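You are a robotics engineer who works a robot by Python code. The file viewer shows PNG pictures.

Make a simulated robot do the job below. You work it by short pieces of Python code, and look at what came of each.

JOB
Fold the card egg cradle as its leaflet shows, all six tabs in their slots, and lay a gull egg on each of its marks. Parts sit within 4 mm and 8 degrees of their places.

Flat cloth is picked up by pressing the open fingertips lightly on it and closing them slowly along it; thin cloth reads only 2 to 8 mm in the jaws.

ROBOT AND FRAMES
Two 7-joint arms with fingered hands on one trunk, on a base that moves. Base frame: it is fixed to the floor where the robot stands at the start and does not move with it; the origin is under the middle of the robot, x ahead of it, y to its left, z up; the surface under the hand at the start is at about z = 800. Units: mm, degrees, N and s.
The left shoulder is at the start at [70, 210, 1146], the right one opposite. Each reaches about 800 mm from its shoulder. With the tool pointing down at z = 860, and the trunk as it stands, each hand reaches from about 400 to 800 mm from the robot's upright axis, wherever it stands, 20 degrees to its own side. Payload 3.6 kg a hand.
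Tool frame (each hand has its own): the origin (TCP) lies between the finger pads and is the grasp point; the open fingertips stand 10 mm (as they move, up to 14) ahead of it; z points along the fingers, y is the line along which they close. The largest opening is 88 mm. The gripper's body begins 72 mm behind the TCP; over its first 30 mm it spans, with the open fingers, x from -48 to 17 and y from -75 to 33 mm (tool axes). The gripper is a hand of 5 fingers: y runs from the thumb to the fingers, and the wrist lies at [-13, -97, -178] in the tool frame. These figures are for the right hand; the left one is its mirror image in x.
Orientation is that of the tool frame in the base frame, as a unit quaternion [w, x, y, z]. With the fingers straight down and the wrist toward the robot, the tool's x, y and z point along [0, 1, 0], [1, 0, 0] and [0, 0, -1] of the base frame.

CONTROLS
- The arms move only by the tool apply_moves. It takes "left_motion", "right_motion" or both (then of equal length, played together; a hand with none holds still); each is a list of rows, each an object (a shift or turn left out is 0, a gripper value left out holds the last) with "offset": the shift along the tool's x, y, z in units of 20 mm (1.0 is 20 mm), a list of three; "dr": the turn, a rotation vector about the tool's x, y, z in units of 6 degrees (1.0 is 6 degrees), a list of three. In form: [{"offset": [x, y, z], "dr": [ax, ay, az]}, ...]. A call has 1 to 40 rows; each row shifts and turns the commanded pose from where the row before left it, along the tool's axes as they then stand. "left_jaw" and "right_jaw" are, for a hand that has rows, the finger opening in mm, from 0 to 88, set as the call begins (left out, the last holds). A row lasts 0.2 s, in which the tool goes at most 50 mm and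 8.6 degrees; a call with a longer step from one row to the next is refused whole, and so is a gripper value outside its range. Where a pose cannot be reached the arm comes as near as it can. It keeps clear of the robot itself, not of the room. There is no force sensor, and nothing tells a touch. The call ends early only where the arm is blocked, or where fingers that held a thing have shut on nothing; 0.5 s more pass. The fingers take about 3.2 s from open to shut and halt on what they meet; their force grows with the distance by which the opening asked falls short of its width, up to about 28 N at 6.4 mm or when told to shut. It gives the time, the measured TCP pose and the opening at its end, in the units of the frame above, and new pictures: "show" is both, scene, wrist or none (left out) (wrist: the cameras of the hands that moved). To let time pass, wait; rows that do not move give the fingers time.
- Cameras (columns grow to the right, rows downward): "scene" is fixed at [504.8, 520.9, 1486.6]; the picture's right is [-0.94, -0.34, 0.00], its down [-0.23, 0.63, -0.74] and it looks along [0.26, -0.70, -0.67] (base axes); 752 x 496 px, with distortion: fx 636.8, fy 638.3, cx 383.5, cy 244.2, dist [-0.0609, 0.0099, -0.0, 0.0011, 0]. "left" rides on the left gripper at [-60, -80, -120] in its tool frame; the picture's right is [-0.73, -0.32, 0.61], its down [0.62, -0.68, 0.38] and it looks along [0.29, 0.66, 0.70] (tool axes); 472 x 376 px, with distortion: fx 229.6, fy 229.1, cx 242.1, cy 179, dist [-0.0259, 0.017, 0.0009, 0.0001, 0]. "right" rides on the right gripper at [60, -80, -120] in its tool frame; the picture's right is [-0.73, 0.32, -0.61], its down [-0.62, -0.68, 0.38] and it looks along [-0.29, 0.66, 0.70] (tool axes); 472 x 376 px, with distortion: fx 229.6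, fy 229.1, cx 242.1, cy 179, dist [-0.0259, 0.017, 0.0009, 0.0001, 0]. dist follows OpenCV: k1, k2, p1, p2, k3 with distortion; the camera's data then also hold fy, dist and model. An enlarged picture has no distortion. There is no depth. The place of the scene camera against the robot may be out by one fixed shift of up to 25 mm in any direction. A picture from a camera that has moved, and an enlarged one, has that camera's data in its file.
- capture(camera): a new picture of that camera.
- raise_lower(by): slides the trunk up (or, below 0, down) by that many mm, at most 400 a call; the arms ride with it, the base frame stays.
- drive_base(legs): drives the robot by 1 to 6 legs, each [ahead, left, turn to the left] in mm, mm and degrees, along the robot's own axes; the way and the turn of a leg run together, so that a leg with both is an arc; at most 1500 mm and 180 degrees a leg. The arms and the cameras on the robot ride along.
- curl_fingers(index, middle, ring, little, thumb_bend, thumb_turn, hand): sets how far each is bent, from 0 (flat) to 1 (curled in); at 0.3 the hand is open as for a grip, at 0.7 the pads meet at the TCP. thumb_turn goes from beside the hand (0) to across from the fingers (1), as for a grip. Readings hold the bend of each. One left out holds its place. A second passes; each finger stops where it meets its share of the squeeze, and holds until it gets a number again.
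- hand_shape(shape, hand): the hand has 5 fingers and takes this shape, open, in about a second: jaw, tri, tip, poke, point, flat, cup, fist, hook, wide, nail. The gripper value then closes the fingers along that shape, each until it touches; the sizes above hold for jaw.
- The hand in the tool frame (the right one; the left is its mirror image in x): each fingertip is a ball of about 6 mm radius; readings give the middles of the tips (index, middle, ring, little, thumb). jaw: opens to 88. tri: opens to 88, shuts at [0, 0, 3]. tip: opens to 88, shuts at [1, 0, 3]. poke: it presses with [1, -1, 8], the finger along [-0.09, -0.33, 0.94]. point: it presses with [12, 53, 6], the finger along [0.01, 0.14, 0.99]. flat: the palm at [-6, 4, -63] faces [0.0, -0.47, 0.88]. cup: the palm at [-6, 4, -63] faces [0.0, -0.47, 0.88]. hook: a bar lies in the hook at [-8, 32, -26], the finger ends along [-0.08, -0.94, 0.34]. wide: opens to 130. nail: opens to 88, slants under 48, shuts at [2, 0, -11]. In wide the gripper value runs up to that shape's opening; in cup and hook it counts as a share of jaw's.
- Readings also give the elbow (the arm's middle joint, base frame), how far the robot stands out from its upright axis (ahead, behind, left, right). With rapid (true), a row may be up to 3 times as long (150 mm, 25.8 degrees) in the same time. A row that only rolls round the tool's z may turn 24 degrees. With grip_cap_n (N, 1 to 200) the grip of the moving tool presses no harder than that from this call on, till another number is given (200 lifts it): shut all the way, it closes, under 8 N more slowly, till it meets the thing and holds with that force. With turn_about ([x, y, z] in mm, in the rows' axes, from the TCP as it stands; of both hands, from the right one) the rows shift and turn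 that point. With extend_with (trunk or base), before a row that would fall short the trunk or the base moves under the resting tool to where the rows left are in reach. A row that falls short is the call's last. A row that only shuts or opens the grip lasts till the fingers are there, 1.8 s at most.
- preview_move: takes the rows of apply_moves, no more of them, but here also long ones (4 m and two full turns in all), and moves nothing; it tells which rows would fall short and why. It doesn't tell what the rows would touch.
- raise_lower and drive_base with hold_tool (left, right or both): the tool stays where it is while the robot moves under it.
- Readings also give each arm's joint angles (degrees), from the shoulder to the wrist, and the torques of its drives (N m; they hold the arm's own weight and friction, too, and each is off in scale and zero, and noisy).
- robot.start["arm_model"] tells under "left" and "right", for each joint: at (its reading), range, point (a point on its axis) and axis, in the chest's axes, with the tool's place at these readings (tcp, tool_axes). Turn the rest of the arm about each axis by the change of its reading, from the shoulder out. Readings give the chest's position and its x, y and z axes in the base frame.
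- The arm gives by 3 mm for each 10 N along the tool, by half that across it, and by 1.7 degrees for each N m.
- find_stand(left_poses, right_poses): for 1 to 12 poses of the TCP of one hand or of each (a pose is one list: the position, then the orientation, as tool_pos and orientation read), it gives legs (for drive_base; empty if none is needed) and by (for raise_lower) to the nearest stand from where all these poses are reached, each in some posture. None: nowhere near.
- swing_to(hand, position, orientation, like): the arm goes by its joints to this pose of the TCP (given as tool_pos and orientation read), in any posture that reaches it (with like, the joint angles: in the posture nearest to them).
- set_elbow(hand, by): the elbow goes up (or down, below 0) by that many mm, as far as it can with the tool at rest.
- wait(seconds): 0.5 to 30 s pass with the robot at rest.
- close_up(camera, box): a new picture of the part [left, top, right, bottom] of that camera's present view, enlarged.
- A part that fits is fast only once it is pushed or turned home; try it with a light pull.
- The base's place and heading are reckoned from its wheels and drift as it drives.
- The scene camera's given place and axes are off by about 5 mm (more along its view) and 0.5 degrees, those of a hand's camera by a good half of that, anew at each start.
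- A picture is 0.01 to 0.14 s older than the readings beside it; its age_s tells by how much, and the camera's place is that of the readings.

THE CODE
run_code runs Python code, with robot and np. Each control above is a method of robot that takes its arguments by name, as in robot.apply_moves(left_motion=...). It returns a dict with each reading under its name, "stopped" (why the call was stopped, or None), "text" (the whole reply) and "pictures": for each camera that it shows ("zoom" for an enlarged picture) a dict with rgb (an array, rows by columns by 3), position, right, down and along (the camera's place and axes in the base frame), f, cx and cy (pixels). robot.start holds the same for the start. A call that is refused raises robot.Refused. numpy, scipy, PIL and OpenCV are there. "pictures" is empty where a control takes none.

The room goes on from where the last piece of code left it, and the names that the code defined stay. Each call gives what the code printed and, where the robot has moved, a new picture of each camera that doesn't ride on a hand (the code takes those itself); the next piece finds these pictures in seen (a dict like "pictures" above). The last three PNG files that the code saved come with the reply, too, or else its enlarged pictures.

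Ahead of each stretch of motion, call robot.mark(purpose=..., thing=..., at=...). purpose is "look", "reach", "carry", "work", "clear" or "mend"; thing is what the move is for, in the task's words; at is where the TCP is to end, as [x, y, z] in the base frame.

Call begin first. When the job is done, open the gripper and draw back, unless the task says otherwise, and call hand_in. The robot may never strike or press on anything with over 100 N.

Request:
begin()

```text
The code runs in /workdir/runs/start0.
time: 0.0
left_tool_pos: [452.0, 204.5, 1108.1]
left_orientation: [-0.001, 0.706, 0.708, -0.001]
left_gripper_width: 87.6
left_shape: jaw
left_bend: [0.3, 0.3, 0.3, 0.3, 0.3, 0.97]
left_fingertips: [[-4.9, 49.4, 2.1], [9.0, 49.7, 3.4], [22.9, 50.3, -0.3], [35.5, 48.3, -15.9], [-0.8, -49.4, 0.5]]
left_joint angles: [-18.1, 131.7, 35.5, 127.6, 93.1, -55.7, 67.4]
left_joint torques: [9.8, 3.69, 3.74, -3.9, -0.55, 0.2, 0.03]
left_elbow: [158.4, 427.9, 1341.7]
right_tool_pos: [504.0, -261.2, 1096.3]
right_orientation: [0.0, 0.707, 0.707, -0.001]
right_gripper_width: 87.8
right_shape: jaw
right_bend: [0.3, 0.3, 0.3, 0.3, 0.3, 0.97]
right_fingertips: [[4.7, 48.9, 2.0], [-9.3, 49.7, 3.4], [-23.3, 50.0, -0.2], [-35.4, 47.9, -16.1], [0.0, -50.2, 1.3]]
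right_joint angles: [108.9, 66.0, -87.2, 116.3, -102.9, 80.9, -128.9]
right_joint torques: [10.38, -3.29, 6.08, -0.98, -0.25, -0.26, -0.07]
right_elbow: [211.5, -480.0, 1198.9]
trunk travel left (down, up): [-681.0, 259.0]
robot x, y, heading: [2.2, -0.1, -0.1]
stands out: [569.0, 267.0, 504.0, 546.0]
chest position: [2.7, 0.3, 1145.5]
chest axes: [[1.0, 0.0, -0.0022], [0.0, 1.0, 0.0002], [0.0022, -0.0002, 1.0]]
at 0 s; pictures: scene
```

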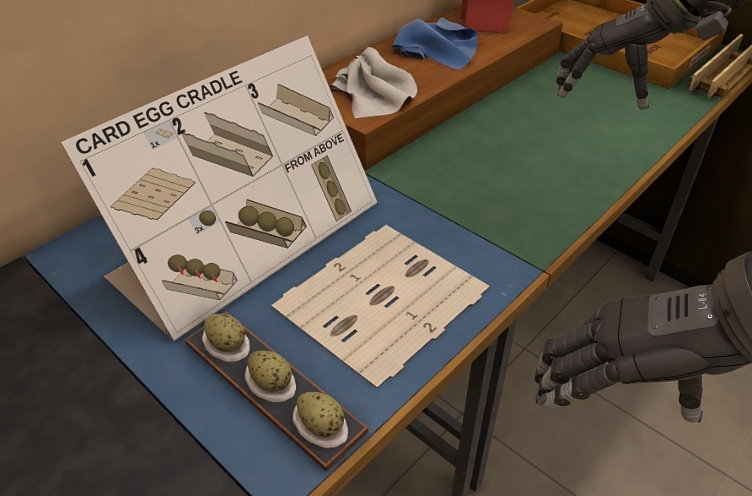

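```python
from PIL import Image
import json
def save(p,name):
    Image.fromarray(np.asarray(p['rgb']).astype(np.uint8)).save(name)
print(robot.start.keys())
r=robot.close_up(camera='scene',box=[60,30,390,340]); z=r['pictures']['zoom']; save(z,'a.png'); print({k:v for k,v in z.items() if k!='rgb'}, z['rgb'].shape)
r=robot.close_up(camera='scene',box=[260,210,500,400]); zc=r['pictures']['zoom']; save(zc,'b.png')
r=robot.close_up(camera='scene',box=[170,65,345,190]); z=r['pictures']['zoom']; save(z,'c.png')
print(json.dumps(robot.start['arm_model']))
```

```text
dict_keys(['stopped', 'text', 'time', 'left_tool_pos', 'left_orientation', 'left_gripper_width', 'left_shape', 'left_bend', 'left_fingertips', 'left_joint angles', 'left_joint torques', 'left_elbow', 'right_tool_pos', 'right_orientation', 'right_gripper_width', 'right_shape', 'right_bend', 'right_fingertips', 'right_joint angles', 'right_joint torques', 'right_elbow', 'trunk travel left (down, up)', 'robot x, y, heading', 'stands out', 'chest position', 'chest axes', 'pictures', 'arm_model'])
{'position': array([ 504.8,  520.9, 1486.6]), 'right': array([-0.9391, -0.3435,  0.    ]), 'down': array([-0.2296,  0.6276, -0.7439]), 'along': array([ 0.2556, -0.6987, -0.6682]), 'f': 1001.3, 'cx': 628.4, 'cy': 344.0, 'age_s': 0.074} (497, 752, 3)
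{"left": {"at": [-18.06, 131.66, 35.49, 127.58, 93.12, -55.67, 67.35], "range": [[-66.0, 170.0], [-23.0, 147.0], [-147.0, 147.0], [2.0, 144.0], [-164.0, 164.0], [-81.0, 81.0], [-172.0, 172.0]], "point": [[67.5, 142.6, 0.3], [67.5, 210.6, 0.2], [86.3, 279.3, 58.4], [156.7, 428.6, 198.9], [233.0, 368.0, 192.4], [350.8, 217.2, 141.5], [384.0, 217.2, 97.7]], "axis": [[0.0, -1.0, 0.0002], [0.9514, -0.0001, -0.3079], [-0.2047, -0.7473, -0.6322], [0.3651, 0.541, -0.7576], [-0.5949, 0.7616, 0.2571], [-0.7348, -0.3858, -0.5578], [-0.6045, -0.0005, 0.7966]], "slides": [false, false, false, false, false, false, false], "tcp": [448.3, 204.7, -36.0], "tool_axes": [[-0.0009, 1.0, 0.0], [1.0, 0.0009, 0.0033], [0.0033, 0.0, -1.0]]}, "right": {"at": [108.87, 66.02, -87.24, 116.32, -102.86, 80.88, -128.87], "range": [[-66.0, 170.0], [-23.0, 147.0], [-147.0, 147.0], [2.0, 144.0], [-164.0, 164.0], [-81.0, 81.0], [-172.0, 172.0]], "point": [[67.5, -142.1, 0.3], [67.5, -210.0, 0.3], [102.8, -294.1, 12.5], [210.0, -478.5, 51.0], [285.9, -425.4, 82.0], [402.5, -273.1, 131.1], [435.8, -273.1, 87.3]], "axis": [[0.0, -1.0, 0.0002], [0.3254, -0.0002, -0.9456], [0.3842, -0.9137, 0.1325], [-0.3667, -0.0194, 0.9301], [0.589, 0.769, 0.2482], [-0.6204, 0.6272, -0.4709], [0.6046, 0.0001, -0.7965]], "slides": [false, false, false, false, false, false, false], "tcp": [500.0, -260.5, -46.4], "tool_axes": [[-0.0004, 1.0, -0.0002], [1.0, 0.0004, 0.0035], [0.0035, -0.0002, -1.0]]}}
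at 0 s; pictures: a.png, b.png, c.png
```

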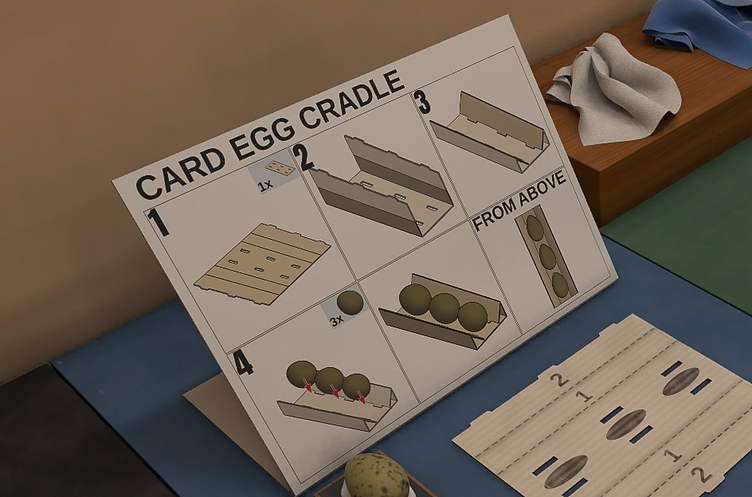

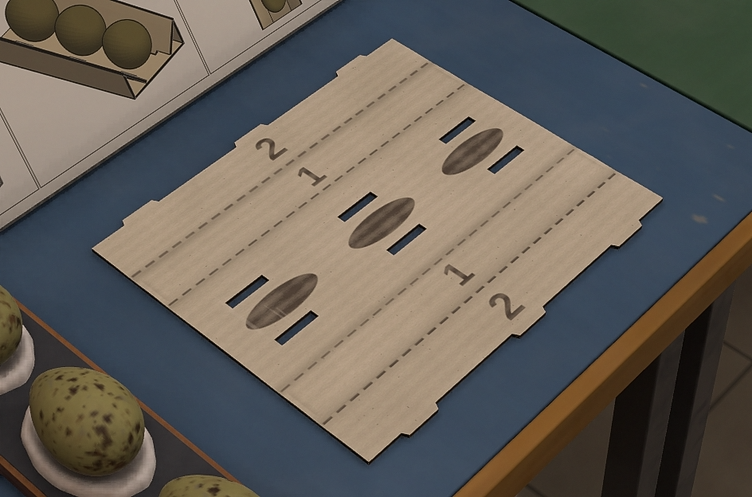

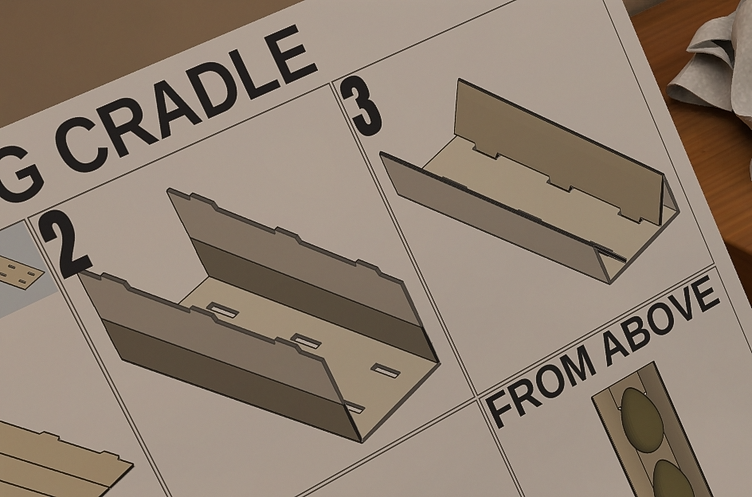

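```python
r=robot.close_up(camera='scene',box=[240,70,345,145]); z=r['pictures']['zoom']; save(z,'a.png')
r=robot.close_up(camera='scene',box=[215,135,375,260]); z=r['pictures']['zoom']; save(z,'b.png')
r=robot.close_up(camera='scene',box=[180,300,380,475]); ze=r['pictures']['zoom']; save(ze,'c.png')
```

```text
at 0 s; pictures: a.png, b.png, c.png
```

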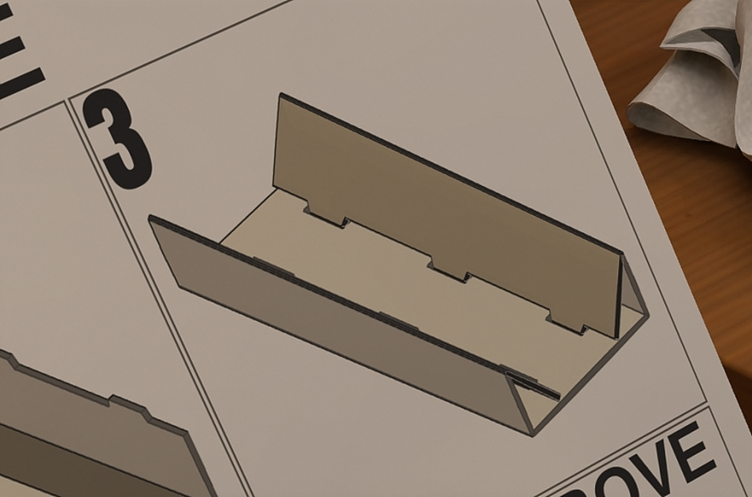

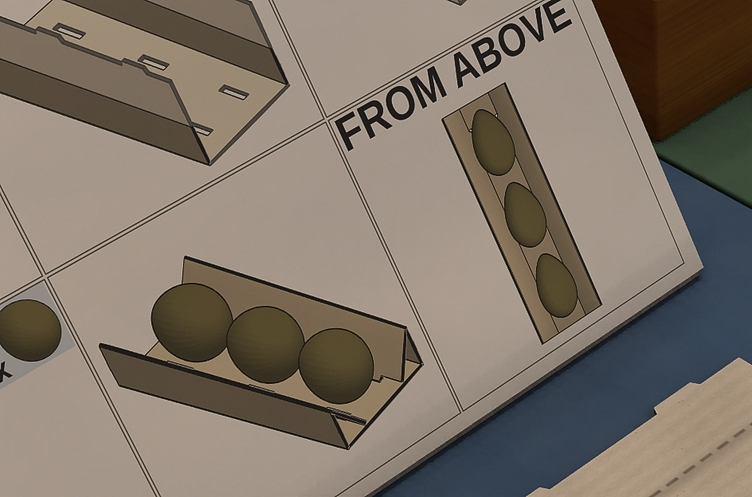

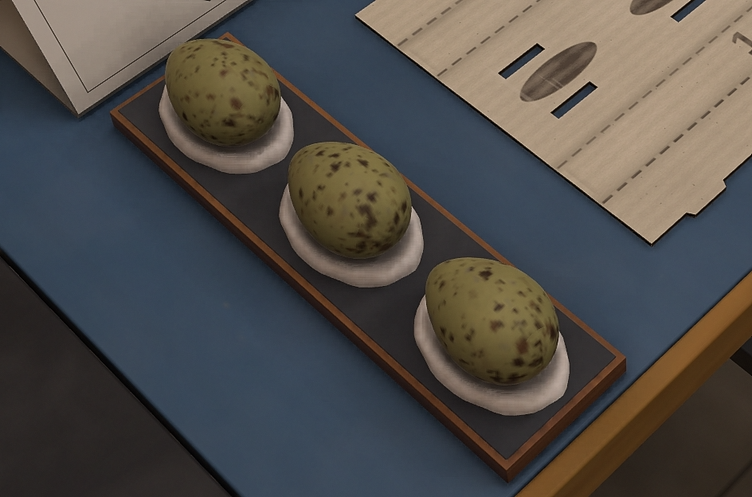

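```python
r=robot.capture(camera='left'); L0=r['pictures']['left']; save(L0,'a.png');print({k:v for k,v in L0.items() if k!='rgb'})
r=robot.capture(camera='right'); R0=r['pictures']['right']; save(R0,'b.png');print({k:v for k,v in R0.items() if k!='rgb'})
r=robot.capture(camera='scene'); S0=r['pictures']['scene'];print({k:v for k,v in S0.items() if k!='rgb'})
```

```text
{'position': array([ 373.1,  146.9, 1227.3]), 'right': array([-0.3239, -0.7258, -0.6069]), 'down': array([-0.6821,  0.6236, -0.3818]), 'along': array([ 0.6556,  0.2903, -0.6971]), 'f': 229.6, 'cx': 242.1, 'cy': 179.0, 'fy': 229.1, 'dist': array([-0.0259,  0.017 ,  0.0009,  0.0001,  0.    ]), 'model': 'radial', 'age_s': 0.097}
{'position': array([ 425.3, -202.3, 1216.6]), 'right': array([ 0.3222, -0.7269,  0.6064]), 'down': array([-0.6826, -0.6223, -0.3832]), 'along': array([ 0.6559, -0.2904, -0.6967]), 'f': 229.6, 'cx': 242.1, 'cy': 179.0, 'fy': 229.1, 'dist': array([-0.0259,  0.017 ,  0.0009,  0.0001,  0.    ]), 'model': 'radial', 'age_s': 0.104}
{'position': array([ 504.8,  520.9, 1486.6]), 'right': array([-0.9391, -0.3435,  0.    ]), 'down': array([-0.2296,  0.6276, -0.7439]), 'along': array([ 0.2556, -0.6987, -0.6682]), 'f': 636.8, 'cx': 383.5, 'cy': 244.2, 'fy': 638.3, 'dist': array([-0.0609,  0.0099, -0.    ,  0.0011,  0.    ]), 'model': 'radial', 'age_s': 0.074}
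at 0 s; pictures: a.png, b.png
```

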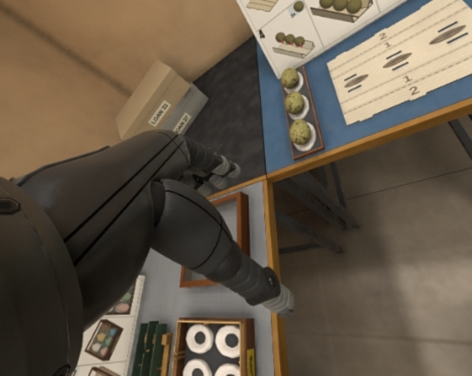

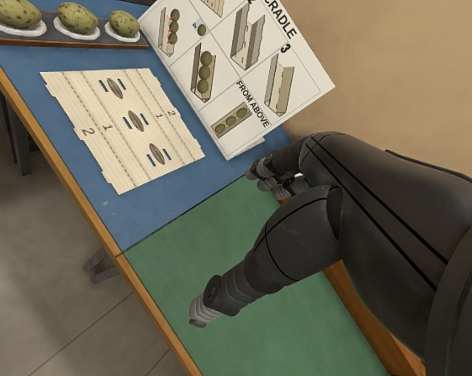

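```python
import cv2
def ray(p,u,v):
    f=p['f'];fy=p.get('fy',f)
    if 'dist' in p and p['dist'] is not None:
        K=np.array([[f,0,p['cx']],[0,fy,p['cy']],[0,0,1]])
        x,y=cv2.undistortPoints(np.array([[[u,v]]],float),K,np.array(p['dist']))[0,0]
    else: x=(u-p['cx'])/f;y=(v-p['cy'])/fy
    d=np.array(p['along'])+x*np.array(p['right'])+y*np.array(p['down'])
    return np.array(p['position'],float),d/np.linalg.norm(d)
def onz(p,u,v,z):
    o,d=ray(p,u,v); return o+d*(z-o[2])/d[2]
def proj(p,X):
    X=np.atleast_2d(np.array(X,float))-np.array(p['position'])
    z=X@np.array(p['along']); x=X@np.array(p['right'])/z; y=X@np.array(p['down'])/z
    if 'dist' in p and p['dist'] is not None:
        k1,k2,p1,p2,k3=p['dist'];r2=x*x+y*y;s=1+k1*r2+k2*r2*r2+k3*r2**3
        x,y=x*s+2*p1*x*y+p2*(r2+2*x*x), y*s+p1*(r2+2*y*y)+2*p2*x*y
    return np.stack([p['cx']+p['f']*x,p['cy']+p.get('fy',p['f'])*y],1)
def tri(obs):
    A=np.zeros((3,3));b=np.zeros(3);R=[]
    for p,u,v in obs:
        o,d=ray(p,u,v);M=np.eye(3)-np.outer(d,d);A+=M;b+=M@o;R.append((o,M))
    X=np.linalg.solve(A,b)
    return X,[round(float(np.linalg.norm(M@(X-o))),1) for o,M in R]
def zoom(cam,box,name=None):
    z=robot.close_up(camera=cam,box=[int(b) for b in box])['pictures']['zoom']
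    if name: save(z,name)
    return z
zl=zoom('left',[315,0,472,135],'a.png')
zr=zoom('right',[30,55,215,205],'b.png')
print(zl['rgb'].shape,zr['rgb'].shape)
```

```text
(376, 472, 3) (376, 472, 3)
at 0 s; pictures: a.png, b.png
```

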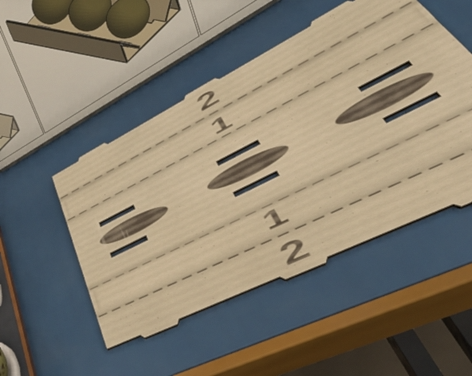

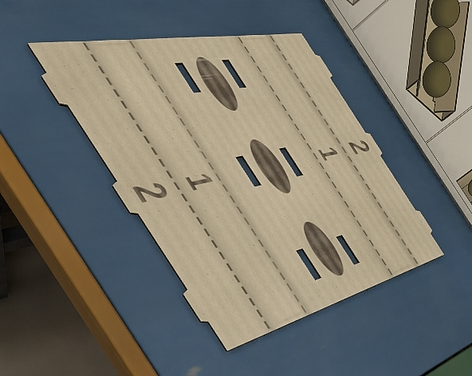

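```python
np.set_printoptions(precision=1,suppress=True)
O={'FL':[(zc,92,248),(zl,52,177),(zr,302,33)],'NL':[(zc,370,461),(zl,107,348),(zr,28,43)],'FR':[(zc,391,39),(zr,443,254)],'NR':[(zc,663,199),(zr,227,350)],
'm1':[(zc,281.5,301),(zl,134,225),(zr,217,84)],'m2':[(zc,381.5,223),(zl,248,167),(zr,270.5,166)],'m3':[(zc,472,151.5),(zl,384,98),(zr,323.5,248)]}
for k,o in O.items():
    print(k,*tri(o), tri(o[1:]) if len(o)>2 else '', [onz(*a,801) for a in o])
```

```text
FL [889.1 -27.7 797.1] [11.4, 3.3, 8.5] (array([899.3, -29.8, 795.4]), [1.9, 1.9]) [array([875.3, -15. , 801. ]), array([889.6, -27. , 801. ]), array([895.9, -31.3, 801. ])]
NL [690.9  56.3 799.1] [11.5, 4.8, 6.9] (array([697.3,  54.4, 799.3]), [0.7, 0.7]) [array([679.6,  65.1, 801. ]), array([695.2,  54.8, 801. ]), array([697. ,  53.7, 801. ])]
FR [ 791.4 -260.3  792.9] [8.5, 8.5]  [array([ 780.2, -242.2,  801. ]), array([ 794.9, -262.9,  801. ])]
NR [ 592.9 -175.9  791.8] [7.8, 7.8]  [array([ 584.5, -162. ,  801. ]), array([ 597.3, -178.3,  801. ])]
m1 [772.6 -27.5 797.4] [11.1, 4.2, 7.0] (array([778.9, -29.9, 798.1]), [1.0, 1.0]) [array([760.9, -15.6, 801. ]), array([774.8, -28.5, 801. ]), array([777.8, -30.7, 801. ])]
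m2 [ 741.4 -101.7  797.3] [11.1, 4.3, 6.9] (array([ 747.5, -104.4,  798.1]), [0.9, 0.9]) [array([730.1, -88.5, 801. ]), array([ 743.8, -102.5,  801. ]), array([ 746.4, -104.9,  801. ])]
m3 [ 710.5 -176.   796.9] [10.8, 4.5, 6.5] (array([ 716.3, -179. ,  797.5]), [0.6, 0.6]) [array([ 699.8, -161.6,  801. ]), array([ 712.7, -176.2,  801. ]), array([ 714.5, -179.1,  801. ])]
at 0 s; pictures: none, as the robot has not moved
```

```python
from scipy.spatial.transform import Rotation as Rot
from scipy.optimize import least_squares
def rect(p,C,ang,z,xr,yr,s=3,shift=np.zeros(3)):
    # card frame: u across (away from robot), v along (to left). image: up=+u, left=+v
    eu=np.array([np.cos(ang),np.sin(ang),0]);ev=np.array([-np.sin(ang),np.cos(ang),0])
    us=np.arange(xr[1],xr[0],-1/s);vs=np.arange(yr[1],yr[0],-1/s)
    V,U=np.meshgrid(vs,us)
    X=np.array([C[0],C[1],z])+U.reshape(-1,1)*eu+V.reshape(-1,1)*ev-shift
    uv=proj(p,X).astype(np.float32)
    return cv2.remap(np.asarray(p['rgb']).astype(np.uint8),uv[:,0].reshape(U.shape),uv[:,1].reshape(U.shape),cv2.INTER_CUBIC)
ang=np.radians(-22.9)
im=rect(zc,[730.1,-88.5],ang,801,[-140,140],[-150,150],s=4)
for k in range(-140,141,10):
    cv2.line(im,(0,int((140-k)*4)),(12,int((140-k)*4)),(255,255,0),1); cv2.putText(im,str(k),(14,int((140-k)*4)+4),0,0.4,(255,255,0))
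    cv2.line(im,(int((150-k)*4),0),(int((150-k)*4),12),(255,255,0),1); cv2.putText(im,str(k),(int((150-k)*4)-10,24),0,0.35,(255,255,0))
Image.fromarray(im).save('a.png')
im=rect(S0,[730.1,-88.5],ang,801,[-300,400],[-500,500],s=1)
Image.fromarray(im).save('b.png')
```

```text
at 0 s; pictures: a.png, b.png
```

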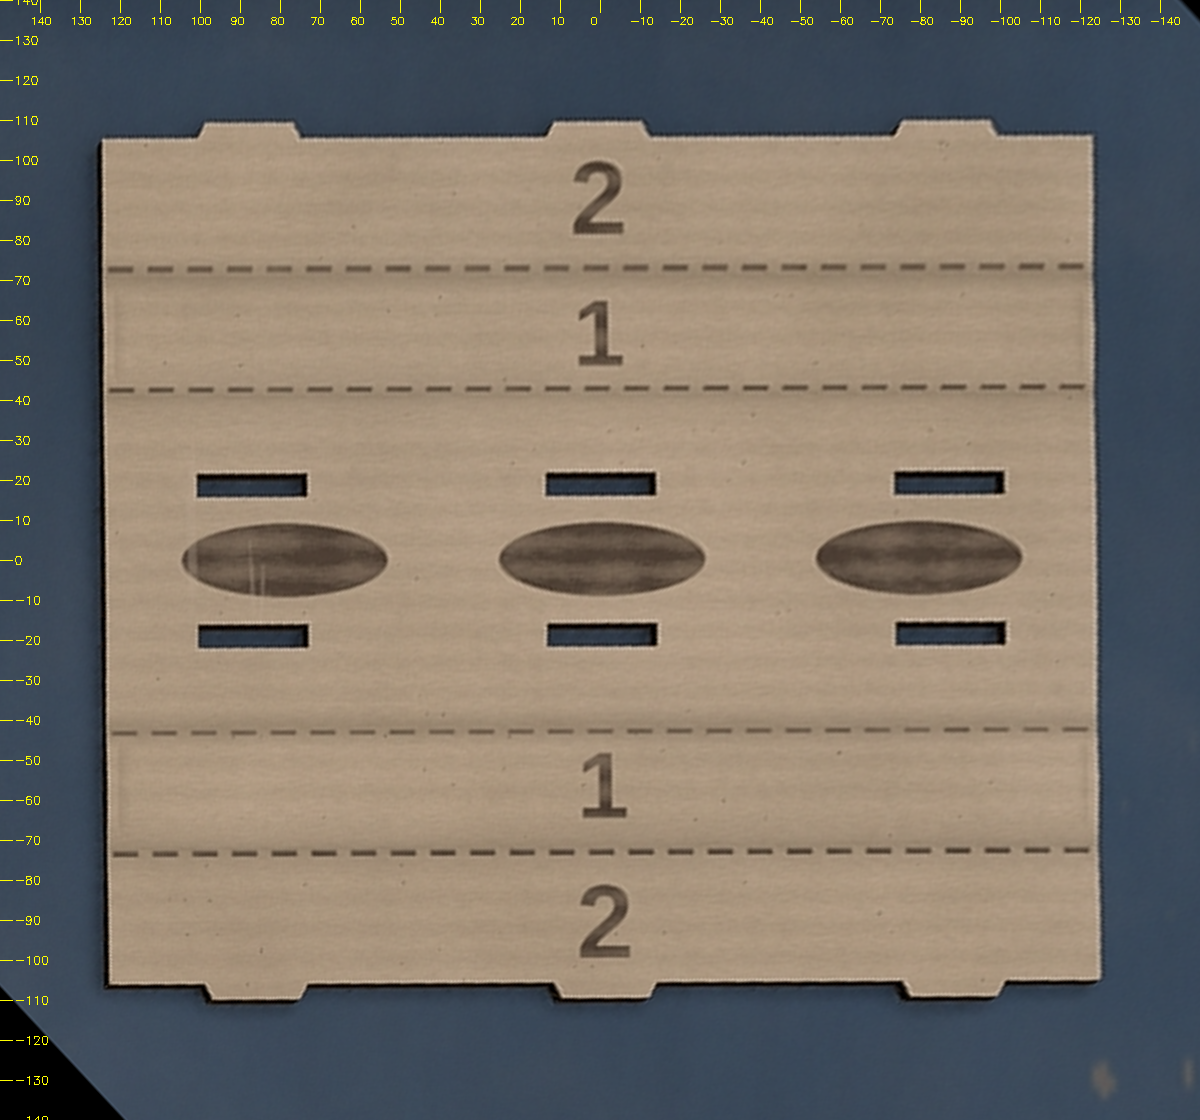

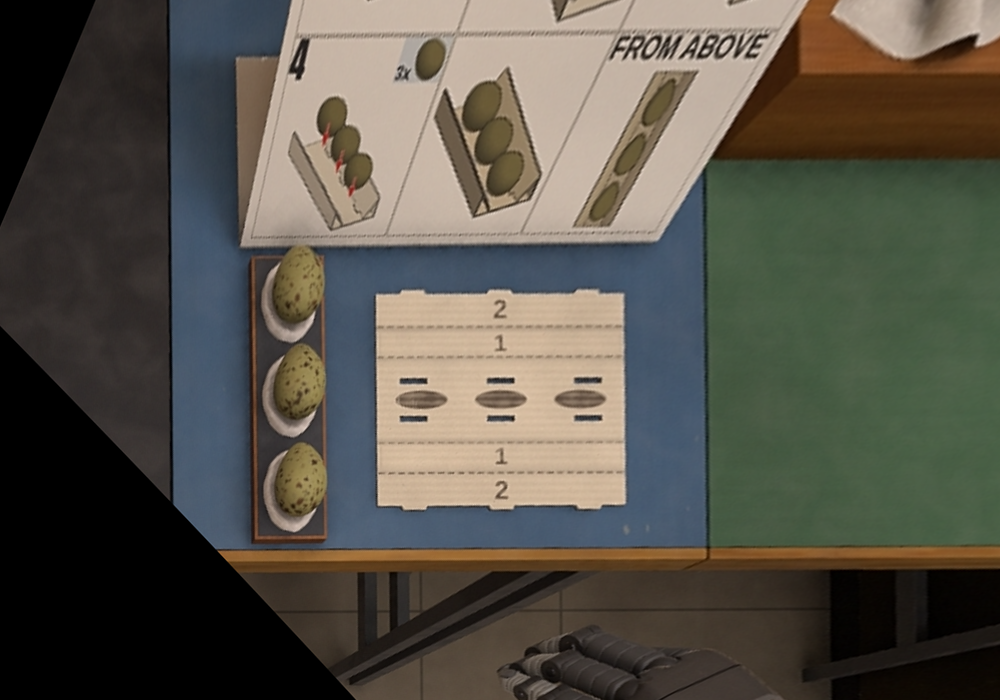

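```python
z1=zoom('scene',[340,335,440,400],'a.png')
z2=zoom('scene',[520,300,720,430],'b.png')
z3=zoom('scene',[545,30,670,115],'c.png')
```

```text
at 0 s; pictures: a.png, b.png, c.png
```

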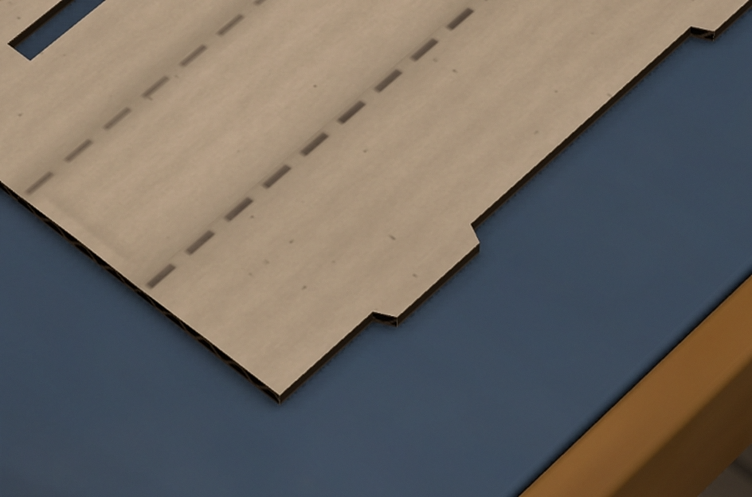

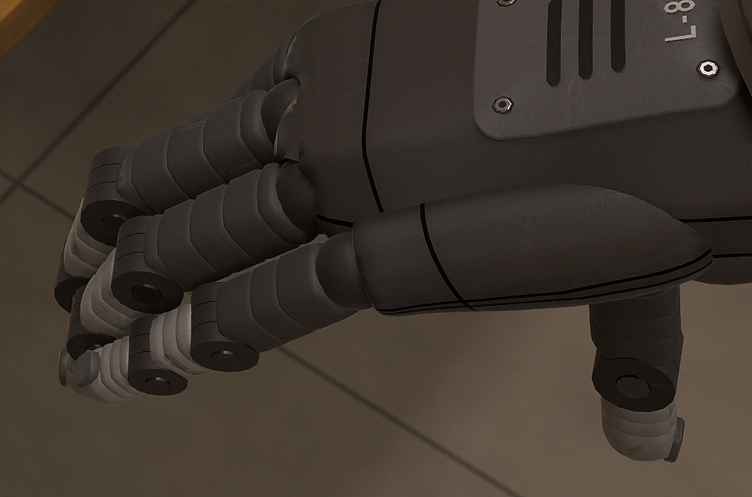

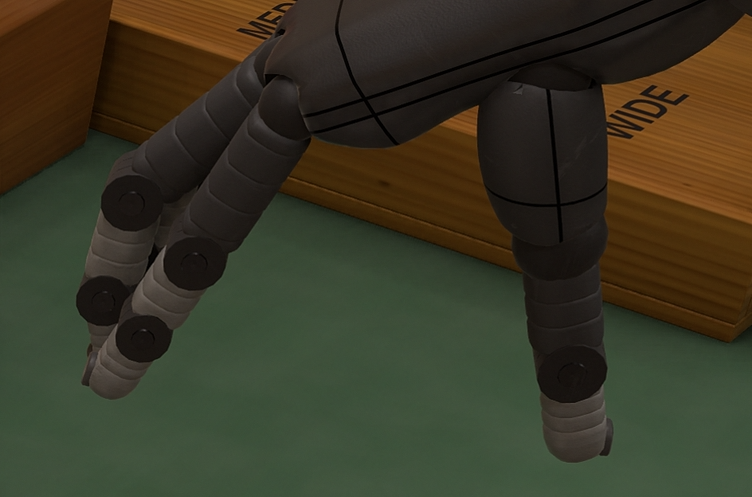

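```python
import time
C=np.array([747.0,-104.0,0]);ang=np.radians(-22.65)
def frame(C_,a):
    return np.array([[np.cos(a),np.sin(a),0],[-np.sin(a),np.cos(a),0],[0,0,1]])
def toC(X): return (np.array(X,float)-C)@frame(C,ang).T
def toB(X): return np.array(X,float)@frame(C,ang)+C
for n,(u,v) in {'corner':(271,180),'side edge':(285,370),'front edge':(460,112),'side in':(277,370)}.items(): print(n,toC(onz(L0,u,v,798)))
print('robot',toC([0,0,0]))
sh=np.array([17,-15.5,-1])
Ss=dict(S0);Ss['position']=S0['position']+sh
for n,o in {'leaf TR':[(Ss,307,36),(R0,336,86)],'leaf BR':[(Ss,377,203),(R0,227,158)],'leaf BL':[(Ss,176,338),(L0,279,77)],
 'e1':[(Ss,320,412),(L0,300,132),(R0,24,10)],'e2':[(Ss,269,369),(L0,294,102),(R0,77,17)],'e3':[(Ss,224,330),(L0,289.5,77),(R0,124,23)]}.items():
    X,e=tri(o);print(n,toC(X),e)
zoom('left',[230,130,472,376],'a.png');zoom('left',[255,55,345,165],'b.png');zoom('scene',[295,145,365,230],'c.png')
```

```text
corner [-172.   321.1  798. ]
side edge [-533.   327.8  798. ]
front edge [-172.   -35.2  798. ]
side in [-534.5  343.2  798. ]
robot [-729.4 -191.7    0. ]
leaf TR [ 312.4 -160.3 1061.8] [6.2, 6.2]
leaf BR [ 159.6 -157.   801.3] [3.3, 3.3]
leaf BL [149.8 257.1 807.2] [0.4, 0.4]
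e1 [-93.2 215.8 833.9] [4.5, 7.0, 9.5]
e2 [ -6.5 216.3 837.1] [1.3, 2.1, 1.0]
e3 [ 88.4 215.7 835.9] [1.1, 2.0, 1.3]
at 0 s; pictures: a.png, b.png, c.png
```

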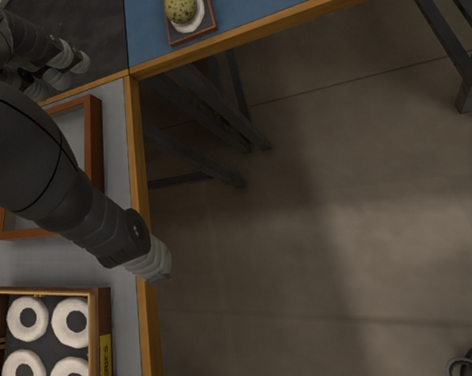

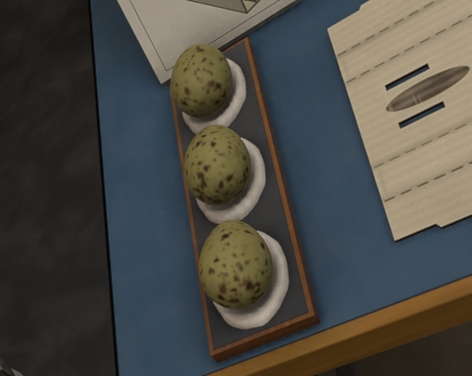

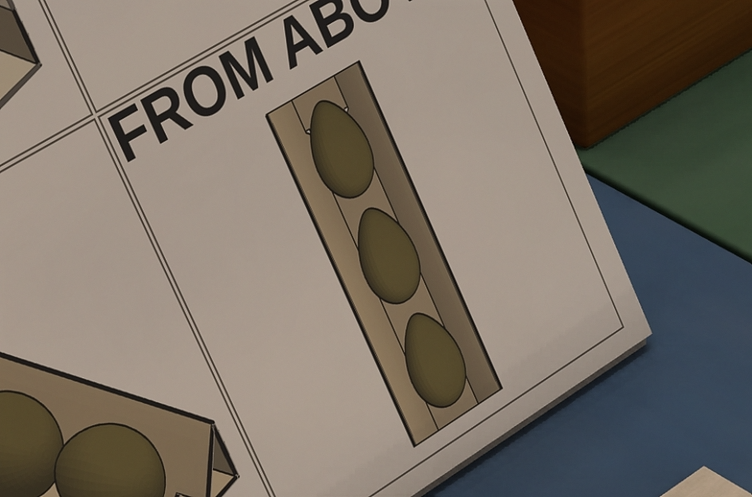

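```python
AM=robot.start['arm_model']
def fk(h,q):
    m=AM[h];R=np.eye(3);t=np.zeros(3);pts=[]
    for i in range(7):
        p=np.array(m['point'][i]);a=np.array(m['axis'][i]);a=a/np.linalg.norm(a)
        Ri=Rot.from_rotvec(a*np.radians(q[i]-m['at'][i])).as_matrix()
        pts.append(R@p+t)
        t=t+R@(p-Ri@p);R=R@Ri
    return R@np.array(m['tcp'])+t,R@np.array(m['tool_axes']).T,pts
def ik(h,P,Rm,q0=None,n=8):
    m=AM[h];lo,hi=np.array(m['range']).T;best=None;rng=np.random.default_rng(0)
    for k in range(n):
        s=np.array(m['at'] if q0 is None else q0,float)+(rng.normal(0,30,7) if k else 0);s=np.clip(s,lo+1,hi-1)
        def f(q):
            p,R,_=fk(h,q);x=(q-(lo+hi)/2)/((hi-lo)/2)
            return np.r_[p-P,200*Rot.from_matrix(R.T@Rm).as_rotvec(),1.0*x**3]
        r=least_squares(f,s,bounds=(lo,hi),max_nfev=80)
        if best is None or r.cost<best.cost: best=r
    q=best.x
    return q,np.linalg.norm(best.fun[:6]),np.minimum(q-lo,hi-q).min()
D0=np.array([[0,1,0],[1,0,0],[0,0,-1.]]).T
def oriC(yaw=0,tilt=0,roll=0):
    # in card frame; tilt>0: wrist back (thumb side low); roll about tool y
    return Rot.from_euler('z',yaw,degrees=True).as_matrix()@D0@Rot.from_euler('x',-tilt,degrees=True).as_matrix()@Rot.from_euler('y',roll,degrees=True).as_matrix()
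print(oriC(0,20)@[0,-97,-178])
poses=[('left',[-85,-25,815],0,20),('left',[90,-25,815],0,-20),('left',[0,-25,880],0,0),('left',[-93,216,835],-90,0),('left',[90,216,835],-90,0),('left',[0,-80,826],0,0),('left',[0,80,826],0,0),('right',[-15,-165,810],65,0)]
for (ru,rv,dz) in [(-560,-70,0),(-520,-70,0),(-520,-70,100),(-560,-70,-80)]:
    print(ru,rv,dz)
    for h,P,yw,tl in poses:
        q,e,mg=ik(h,np.array(P)-[ru,rv,1145.5+dz],oriC(yw,tl),n=2);print('  ',h,P,q.round(0),round(e,1),round(mg), fk(h,q)[2][3].round(0))
```

```text
[-152.     0.   134.1]
-560 -70 0
   left [-85, -25, 815] [-66. 147.  35. 130.  13. -53. 132.] 99.1 0 [320. 364.  87.]
   left [90, -25, 815] [-66. 147.  41.  99.  76. -27.  77.] 157.3 0 [321. 362.  90.]
   left [0, -25, 880] [-66. 147.  48. 112.  51. -42. 101.] 71.6 0 [321. 360.  92.]
   left [-93, 216, 835] [-64. 133.  21.  89. -10.  44.  69.] 0.0 2 [273. 429.  69.]
   left [90, 216, 835] [-66. 147.  18.  71.   8.  42.  62.] 86.7 0 [318. 370.  82.]
   left [0, -80, 826] [-66. 147.  44. 115.  42. -35. 109.] 134.5 0 [321. 361.  91.]
   left [0, 80, 826] [-66. 147.  33. 108.  41. -34. 107.] 39.3 0 [320. 364.  87.]
   right [-15, -165, 810] [ 105.   25. -146.   95.  -90.    3. -172.] 25.5 0 [ 349. -325.   53.]
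-520 -70 0
   left [-85, -25, 815] [-66. 147.  34. 135.  12. -58. 134.] 98.0 0 [320. 364.  87.]
   left [90, -25, 815] [-66. 147.  42. 103.  75. -29.  80.] 137.0 0 [321. 362.  90.]
   left [0, -25, 880] [-66. 147.  48. 118.  49. -47. 105.] 59.6 0 [321. 359.  93.]
   left [-93, 216, 835] [-59. 128.  17.  99. -15.  39.  71.] 0.0 7 [247. 449.  78.]
   left [90, 216, 835] [-66. 147.  16.  73.  10.  44.  61.] 61.2 0 [318. 371.  82.]
   left [0, -80, 826] [-66. 147.  44. 120.  41. -39. 112.] 123.2 0 [321. 361.  91.]
   left [0, 80, 826] [-66. 147.  33. 115.  37. -40. 113.] 25.4 0 [320. 365.  87.]
   right [-15, -165, 810] [ 107.   27. -147.  101.  -91.    3. -172.] 11.9 0 [ 342. -336.   60.]
-520 -70 100
   left [-85, -25, 815] [-66. 147.  24. 131.   3. -46. 141.] 162.8 0 [319. 368.  84.]
   left [90, -25, 815] [-66. 147.  32. 106.  60. -22.  95.] 196.3 0 [320. 365.  86.]
   left [0, -25, 880] [-66. 147.  35. 118.  33. -35. 118.] 115.1 0 [320. 364.  87.]
   left [-93, 216, 835] [-66. 146.   0.  99.  35.  30.  26.] 37.4 0 [310. 384.  77.]
   left [90, 216, 835] [-66. 147.  10.  84.  22.  29.  46.] 119.6 0 [317. 373.  80.]
   left [0, -80, 826] [-66. 147.  34. 119.  29. -31. 123.] 184.2 0 [320. 364.  87.]
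   left [0, 80, 826] [-66. 147.  22. 114.  19. -30. 129.] 98.7 0 [319. 369.  83.]
   right [-15, -165, 810] [  91.   22. -147.   84. -143.   -6. -123.] 0.0 0 [ 358. -311.  -19.]
-560 -70 -80
   left [-85, -25, 815] [-66. 147.  45. 133.  23. -64. 124.] 56.6 0 [321. 360.  91.]
   left [90, -25, 815] [-66. 147.  50.  96.  86. -36.  68.] 123.1 0 [321. 359.  93.]
   left [0, -25, 880] [-66. 147.  60. 110.  62. -53.  89.] 42.4 0 [321. 357.  98.]
   left [-93, 216, 835] [-51. 128.  22.  94. -18.  51.  82.] 0.0 15 [240. 444. 104.]
   left [90, 216, 835] [-66. 147.  25.  61.  -0.  56.  72.] 56.1 0 [319. 367.  84.]
   left [0, -80, 826] [-66. 147.  54. 114.  53. -43.  99.] 97.6 0 [321. 358.  95.]
   left [0, 80, 826] [-66. 146.  46. 107.  57. -47.  90.] 0.0 0 [318. 365.  92.]
   right [-15, -165, 810] [ 112.   33. -136.  102.  -90.   16. -172.] 32.3 0 [ 324. -361.   80.]
at 0 s; pictures: none, as the robot has not moved
```

```python
def ikall(h,P,Rm,n=14):
    m=AM[h];lo,hi=np.array(m['range']).T;rng=np.random.default_rng(1);out=[]
    for k in range(n):
        q,e,mg=ik(h,P,Rm,q0=rng.uniform(lo,hi),n=1)
        if e<1 and not any(np.abs(q-o[0]).max()<8 for o in out): out.append((q,mg))
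    return sorted(out,key=lambda o:-o[1])
for (ru,rv,dz) in [(-540,-70,0),(-540,-70,-120)]:
    print(ru,rv,dz)
    for h,P,yw,tl in poses:
        print('  ',h,P)
        for q,mg in ikall(h,np.array(P)-[ru,rv,1145.5+dz],oriC(yw,tl),n=10)[:3]: print('       ',q.round(0),round(mg), fk(h,q)[2][3].round(0))
```

```text
-540 -70 0
   left [-85, -25, 815]
        [ -5.  -1. -31. 122. -30. -67.  28.] 14 [  68.  192. -307.]
        [ 102.    3. -146.  122.   22.  -81.  150.] 0 [373. 210.  43.]
   left [90, -25, 815]
        [  81.    8. -102.   49.   80.  -62.   47.] 19 [371. 223. -52.]
   left [0, -25, 880]
        [  98.   24. -116.  104.   51.  -64.   96.] 17 [357. 311.  30.]
   left [-93, 216, 835]
        [ 75.  68. -94.  95. -59.  59. 101.] 22 [202. 485. -39.]
        [ 67.  68. -85.  95. 118. -62. -77.] 19 [198. 485. -52.]
        [-61. 130.  19.  95. -12.  42.  70.] 5 [260. 439.  74.]
   left [90, 216, 835]
   left [0, -80, 826]
        [  89.   14. -115.   94.   46.  -65.   99.] 16 [372. 257. -17.]
   left [0, 80, 826]
        [  79.   44. -103.  107.   38.  -62.   81.] 19 [303. 403. -51.]
   right [-15, -165, 810]
        [ 63.  42. -81.  92.  82. -47. -20.] 34 [ 292. -392. -107.]
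        [  60.   41.  -76.   92. -100.   49.  159.] 13 [ 288. -390. -118.]
-540 -70 -120
   left [-85, -25, 815]
        [ 121.   11. -136.  133.   35.  -77.  140.] 4 [339. 250. 141.]
        [ -1. -23. -25. 133. -34. -81.   1.] 0 [  91.   79. -278.]
   left [90, -25, 815]
        [  99.   10. -112.   57.   96.  -67.   47.] 14 [372. 235.  38.]
   left [0, -25, 880]
        [ 118.   24. -118.  106.   72.  -63.   89.] 18 [331. 311. 125.]
   left [-93, 216, 835]
        [-42. 125.  19. 100. -23.  54.  88.] 22 [209. 457. 119.]
        [ 100.   72. -105.  100.  -53.   69.  110.] 12 [190. 493.  15.]
        [ 94.  72. -98. 100. 125. -71. -69.] 10 [189. 494.   6.]
   left [90, 216, 835]
   left [0, -80, 826]
        [ 110.   14. -118.  100.   66.  -63.   96.] 18 [357. 257.  94.]
   left [0, 80, 826]
        [ 105.   45. -113.  113.   58.  -63.   79.] 18 [300. 407.  51.]
        [-59. 143.  46. 113.  62. -50.  88.] 4 [299. 377. 117.]
        [ -58.  144.   46.  113. -118.   50.  -91.] 3 [299. 375. 119.]
   right [-15, -165, 810]
        [ 84.  45. -88. 100.  93. -52. -14.] 29 [ 303. -408.  -24.]
        [  93.   45. -101.  100.  -80.   45.  165.] 7 [ 305. -406.    8.]
        [-61. 147.  41. 100. -43.  23. 145.] 0 [ 312. -361.  111.]
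at 0 s; pictures: none, as the robot has not moved
```

```python
def rv2m(a,t):
    K=np.array([[0,-a[2],a[1]],[a[2],0,-a[0]],[-a[1],a[0],0]]);return np.eye(3)+np.sin(t)*K+(1-np.cos(t))*K@K
MM={h:(np.array(AM[h]['point']),np.array([np.array(a)/np.linalg.norm(a) for a in AM[h]['axis']]),np.array(AM[h]['at']),np.array(AM[h]['tcp']),Rot.from_matrix(np.array(AM[h]['tool_axes']).T).as_matrix(),*np.array(AM[h]['range']).T) for h in AM}
def fkj(h,q):
    P,A,at,tcp,TA,lo,hi=MM[h];R=np.eye(3);t=np.zeros(3);ps=[];as_=[]
    for i in range(7):
        Ri=rv2m(A[i],np.radians(q[i]-at[i]));ps.append(R@P[i]+t);as_.append(R@A[i]);t=t+R@(P[i]-Ri@P[i]);R=R@Ri
    p=R@tcp+t;ps=np.array(ps);as_=np.array(as_)
    J=np.r_[np.cross(as_,p-ps).T,200*as_.T]*np.pi/180
    return p,R@TA,J,ps
def ik2(h,P,Rm,q0,it=60):
    lo,hi=MM[h][5:];q=np.array(q0,float)
    for k in range(it):
        p,R,J,ps=fkj(h,q);e=np.r_[P-p,200*Rot.from_matrix(Rm@R.T).as_rotvec()]
        Jp=J.T@np.linalg.inv(J@J.T+0.05*np.eye(6));dq=Jp@e
        if k<it-5:
            g=np.exp(-(q-lo)/10)-np.exp(-(hi-q)/10);g=g/np.abs(g).max()
            dq+=(np.eye(7)-Jp@J)@g*12
        dq*=min(1,15/np.abs(dq).max());q=np.clip(q+dq,lo,hi)
    return q,np.linalg.norm(e),np.minimum(q-lo,hi-q).min(),ps[3]
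t0=time.time()
for ru in (-480,-530,-580):
  for rv in (-120,-50):
    for dz in (0,80,160):
        row=[]
        for h,P,yw,tl in poses:
            seeds=[[40,30,-60,90,0,-50,50],[75,68,-94,95,118,-59,-70]] if h=='left' else [[63,42,-81,92,82,-47,-20]]
            rs=[ik2(h,np.array(P)-[ru,rv,1145.5+dz],oriC(yw,tl),s,40) for s in seeds]
            row.append(max([round(r[2]) if r[1]<1 else -1 for r in rs]))
        print(ru,rv,dz,row)
print(time.time()-t0)
```

```text
-480 -120 0 [9, 25, 17, 22, 6, 16, 21, 38]
-480 -120 80 [23, 28, 16, 29, 1, 14, 24, 47]
-480 -120 160 [37, 33, 16, 35, -1, 15, 30, 52]
-480 -50 0 [16, 24, 18, 29, 14, 16, 17, 36]
-480 -50 80 [25, 27, 15, 35, 15, 13, 18, 47]
-480 -50 160 [31, 25, 13, 41, -1, 12, 22, 53]
-530 -120 0 [15, 25, 21, 20, -1, 20, 25, 44]
-530 -120 80 [28, 29, 21, 25, -1, 21, 29, 47]
-530 -120 160 [36, -1, 23, 30, -1, 23, 35, 48]
-530 -50 0 [15, 23, 20, 27, -1, 19, 22, 43]
-530 -50 80 [24, 22, 20, 32, -1, 19, 24, 47]
-530 -50 160 [31, -1, 21, 37, -1, 21, 29, 51]
-580 -120 0 [12, 22, 24, 17, -1, 24, 30, 43]
-580 -120 80 [27, -1, 26, 20, -1, 26, 34, 46]
-580 -120 160 [36, -1, 29, 23, -1, 31, 40, 39]
-580 -50 0 [14, -1, 23, 24, -1, 22, 26, 42]
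-580 -50 80 [24, -1, 24, 27, -1, 24, 29, 45]
-580 -50 160 [31, -1, 26, 31, -1, 25, 35, 45]
3.9173333644866943
at 0 s; pictures: none, as the robot has not moved
```

```python
zb=zoom('left',[400,300,472,376],'a.png')
zoom('scene',[380,270,640,496],'b.png')
zoom('right',[0,120,200,376],'c.png')
for z in (0,100,200,300): print(onz(L0,468,362,z))
print(toC(onz(R0,97,270,0)),toC(onz(R0,22,170,0)))
```

```text
[216.2 204.    0. ]
[229.  199.4 100. ]
[241.8 194.7 200. ]
[254.6 190.1 300. ]
[ -69.2 -216.4    0. ] [-92.  310.9   0. ]
at 0 s; pictures: a.png, b.png, c.png
```

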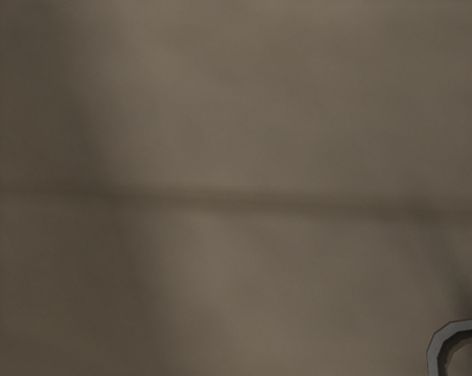

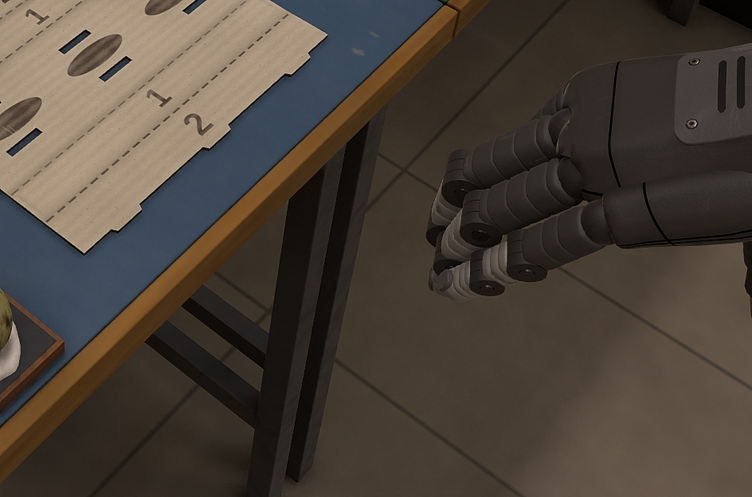

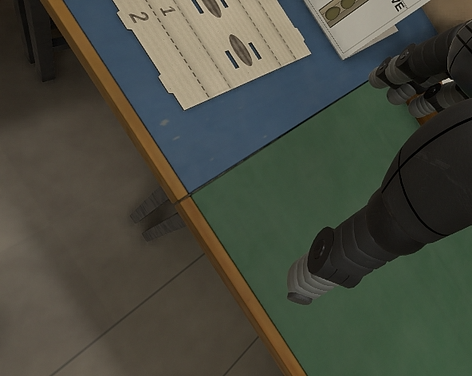

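```python
T=toB([-495,-60,0])-[2.2,0,0];th=np.radians(-22.6)
al=Rot.from_euler('z',-th/2).apply(T)/(np.sin(th/2)/(th/2));print(T,al)
robot.mark(purpose='reach',thing='card',at=toB([-45,145,1108]).round().tolist())
r=robot.drive_base(legs=[[float(al[0]),float(al[1]),-22.6]]);print(r['text'])
last=r
L1=robot.capture(camera='left')['pictures']['left'];save(L1,'a.png')
R1=robot.capture(camera='right')['pictures']['right'];save(R1,'b.png')
```

```text
[264.9  31.3   0. ] [255.3  83.1   0. ]
time: 2.7
left_tool_pos: [752.6, 40.5, 1107.8]
left_orientation: [-0.001, 0.834, 0.552, 0.0]
left_gripper_width: 87.6
left_shape: jaw
left_bend: [0.3, 0.3, 0.3, 0.3, 0.3, 0.97]
left_fingertips: [[-4.9, 49.4, 2.1], [9.0, 49.7, 3.4], [22.9, 50.3, -0.3], [35.5, 48.3, -15.9], [-0.8, -49.4, 0.5]]
left_joint angles: [-18.0, 131.6, 35.5, 127.5, 93.2, -55.7, 67.2]
left_joint torques: [9.02, 3.91, 3.68, -4.22, -0.58, 0.28, -0.01]
left_elbow: [572.0, 362.5, 1343.4]
right_tool_pos: [616.1, -407.4, 1096.2]
right_orientation: [-0.002, 0.835, 0.551, 0.0]
right_gripper_width: 87.8
right_shape: jaw
right_bend: [0.3, 0.3, 0.3, 0.3, 0.3, 0.97]
right_fingertips: [[4.7, 48.9, 2.0], [-9.3, 49.7, 3.4], [-23.3, 50.0, -0.2], [-35.4, 47.9, -16.1], [0.0, -50.2, 1.3]]
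right_joint angles: [108.9, 66.0, -87.2, 116.3, -102.8, 80.9, -128.9]
right_joint torques: [10.04, -3.82, 5.94, -1.28, -0.29, -0.31, -0.11]
right_elbow: [266.2, -491.7, 1197.8]
trunk travel left (down, up): [-681.0, 259.0]
robot x, y, heading: [256.8, 32.0, -23.1]
stands out: [568.0, 267.0, 504.0, 546.0]
chest position: [256.6, 28.5, 1145.9]
chest axes: [[0.9199, -0.3922, -0.0017], [0.3922, 0.9199, 0.0003], [0.0014, -0.0009, 1.0]]
at 3 s; pictures: scene, a.png, b.png
```

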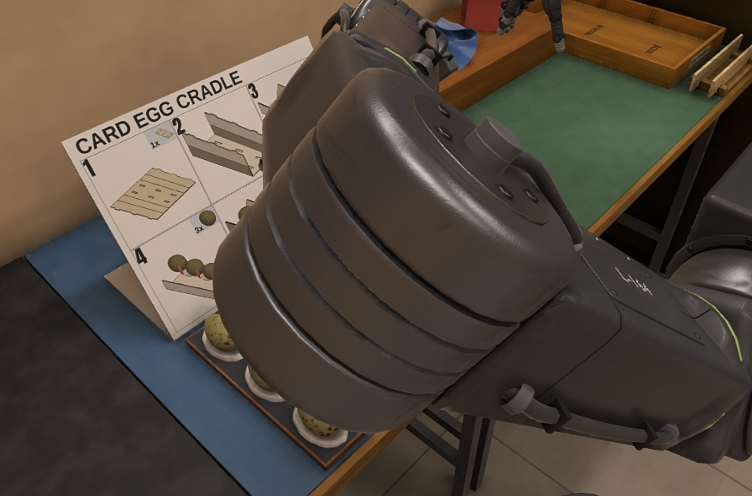

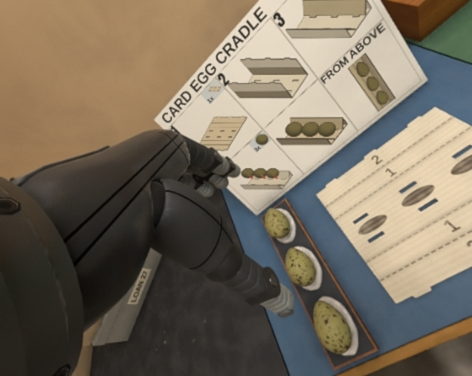

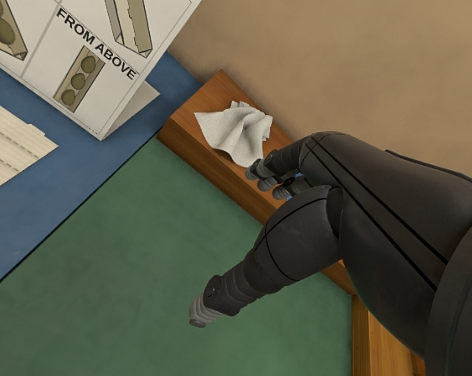

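```python
zL1c=zoom('left',[300,100,472,310],'a.png');zL1e=zoom('left',[240,190,400,376],'b.png')
def chest(r): return np.array(r['chest position']),np.array(r['chest axes']).T
def RB(Rc): return frame(C,ang).T@Rc
def quat(Rb):
    x,y,z,w=Rot.from_matrix(Rb).as_quat();return [float(w),float(x),float(y),float(z)]
def Rq(q): return Rot.from_quat([q[1],q[2],q[3],q[0]]).as_matrix()
def ikC(h,Pc,Rc,seed,dz=0):
    cp,cR=chest(last);return ik2(h,cR.T@(toB(Pc)-cp-[0,0,dz]),cR.T@RB(Rc),seed,80)
for h,Pc,Rc,seeds in [('left',[-100,-10,900],oriC(0,20),[[-5,-1,-31,122,-30,-67,28],[60,20,-80,110,30,-60,60]]),('right',[-25,-190,900],oriC(65,0),[[63,42,-81,92,82,-47,-20],[60,41,-76,92,-100,49,159],[91,22,-140,84,-143,-6,-123],[30,40,-50,90,-120,60,-160]])]:
  for s in seeds:
    q,e,mg,el=ikC(h,Pc,Rc,s,50);print(h,q,round(e,1),round(mg),el)
    if e<1:
      cp,cR=chest(last)
      for t in np.linspace(0,1,6):
        p,R,_,ps=fkj(h,np.array(last[h+'_joint angles'])*(1-t)+q*t);print('     ',toC(cp+[0,0,50]+cR@p),R[:,2])
```

```text
left [-15.9  -6.3 -29.9 135.2 -33.2 -68.8  17.3] 0.0 9 [   9.5  162.4 -298.6]
      [ -53.6  135.  1159.9] [ 0. -0. -1.]
      [ -37.8  251.6 1082. ] [ 0.1  0.  -1. ]
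      [-58.7 285.5 962.2] [ 0.1  0.  -1. ]
      [-87.4 225.2 862.2] [ 0.1  0.  -1. ]
      [-102.6  105.5  835. ] [ 0.2  0.  -1. ]
      [-100.  -10.  900.] [ 0.3  0.  -0.9]
left [-15.9  -6.3 -29.9 135.2 -33.2 -68.8  17.3] 0.0 9 [   9.5  162.4 -298.6]
      [ -53.6  135.  1159.9] [ 0. -0. -1.]
      [ -37.8  251.6 1082. ] [ 0.1  0.  -1. ]
      [-58.7 285.5 962.2] [ 0.1  0.  -1. ]
      [-87.4 225.2 862.2] [ 0.1  0.  -1. ]
      [-102.6  105.5  835. ] [ 0.2  0.  -1. ]
      [-100.  -10.  900.] [ 0.3  0.  -0.9]
right [ 79.5  52.  -98.5 107.4  86.3 -39.6 -12.5] 0.0 37 [ 274.7 -434.2  -41.8]
      [  -5.7 -330.7 1149. ] [ 0.  0. -1.]
      [ -52.7 -180.9 1148.8] [-0.4  0.8 -0.5]
      [ -26.7 -120.8 1215.9] [-0.1  0.9  0.3]
      [  69.9 -145.8 1192.2] [0.7 0.5 0.4]
      [  95.6 -186.4 1040. ] [ 0.9  0.1 -0.4]
      [ -25. -190.  900.] [ 0. -0. -1.]
right [  49.4   48.2  -59.6  107.4 -105.1   59.8  163.1] 0.0 9 [ 246.7 -422.1 -133.3]
      [  -5.7 -330.7 1149. ] [ 0.  0. -1.]
      [  23.4 -275.8 1117.9] [ 0.1  0.6 -0.8]
      [  51.8 -250.8 1082.5] [ 0.6  0.7 -0.5]
      [  56.4 -245.9 1024.9] [ 0.9  0.3 -0.4]
      [  24.9 -231.4  954.3] [ 0.6 -0.1 -0.8]
      [ -25. -190.  900.] [ 0. -0. -1.]
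right [ 120.7   28.  -147.   109.2 -153.8   -6.9 -105.8] 98.4 0 [ 318.9 -339.8  122.4]
right [  88.6   50.4 -110.   107.3  -90.2   33.7 -172. ] 69.8 0 [ 283.8 -429.   -14.5]
at 3 s; pictures: a.png, b.png
```

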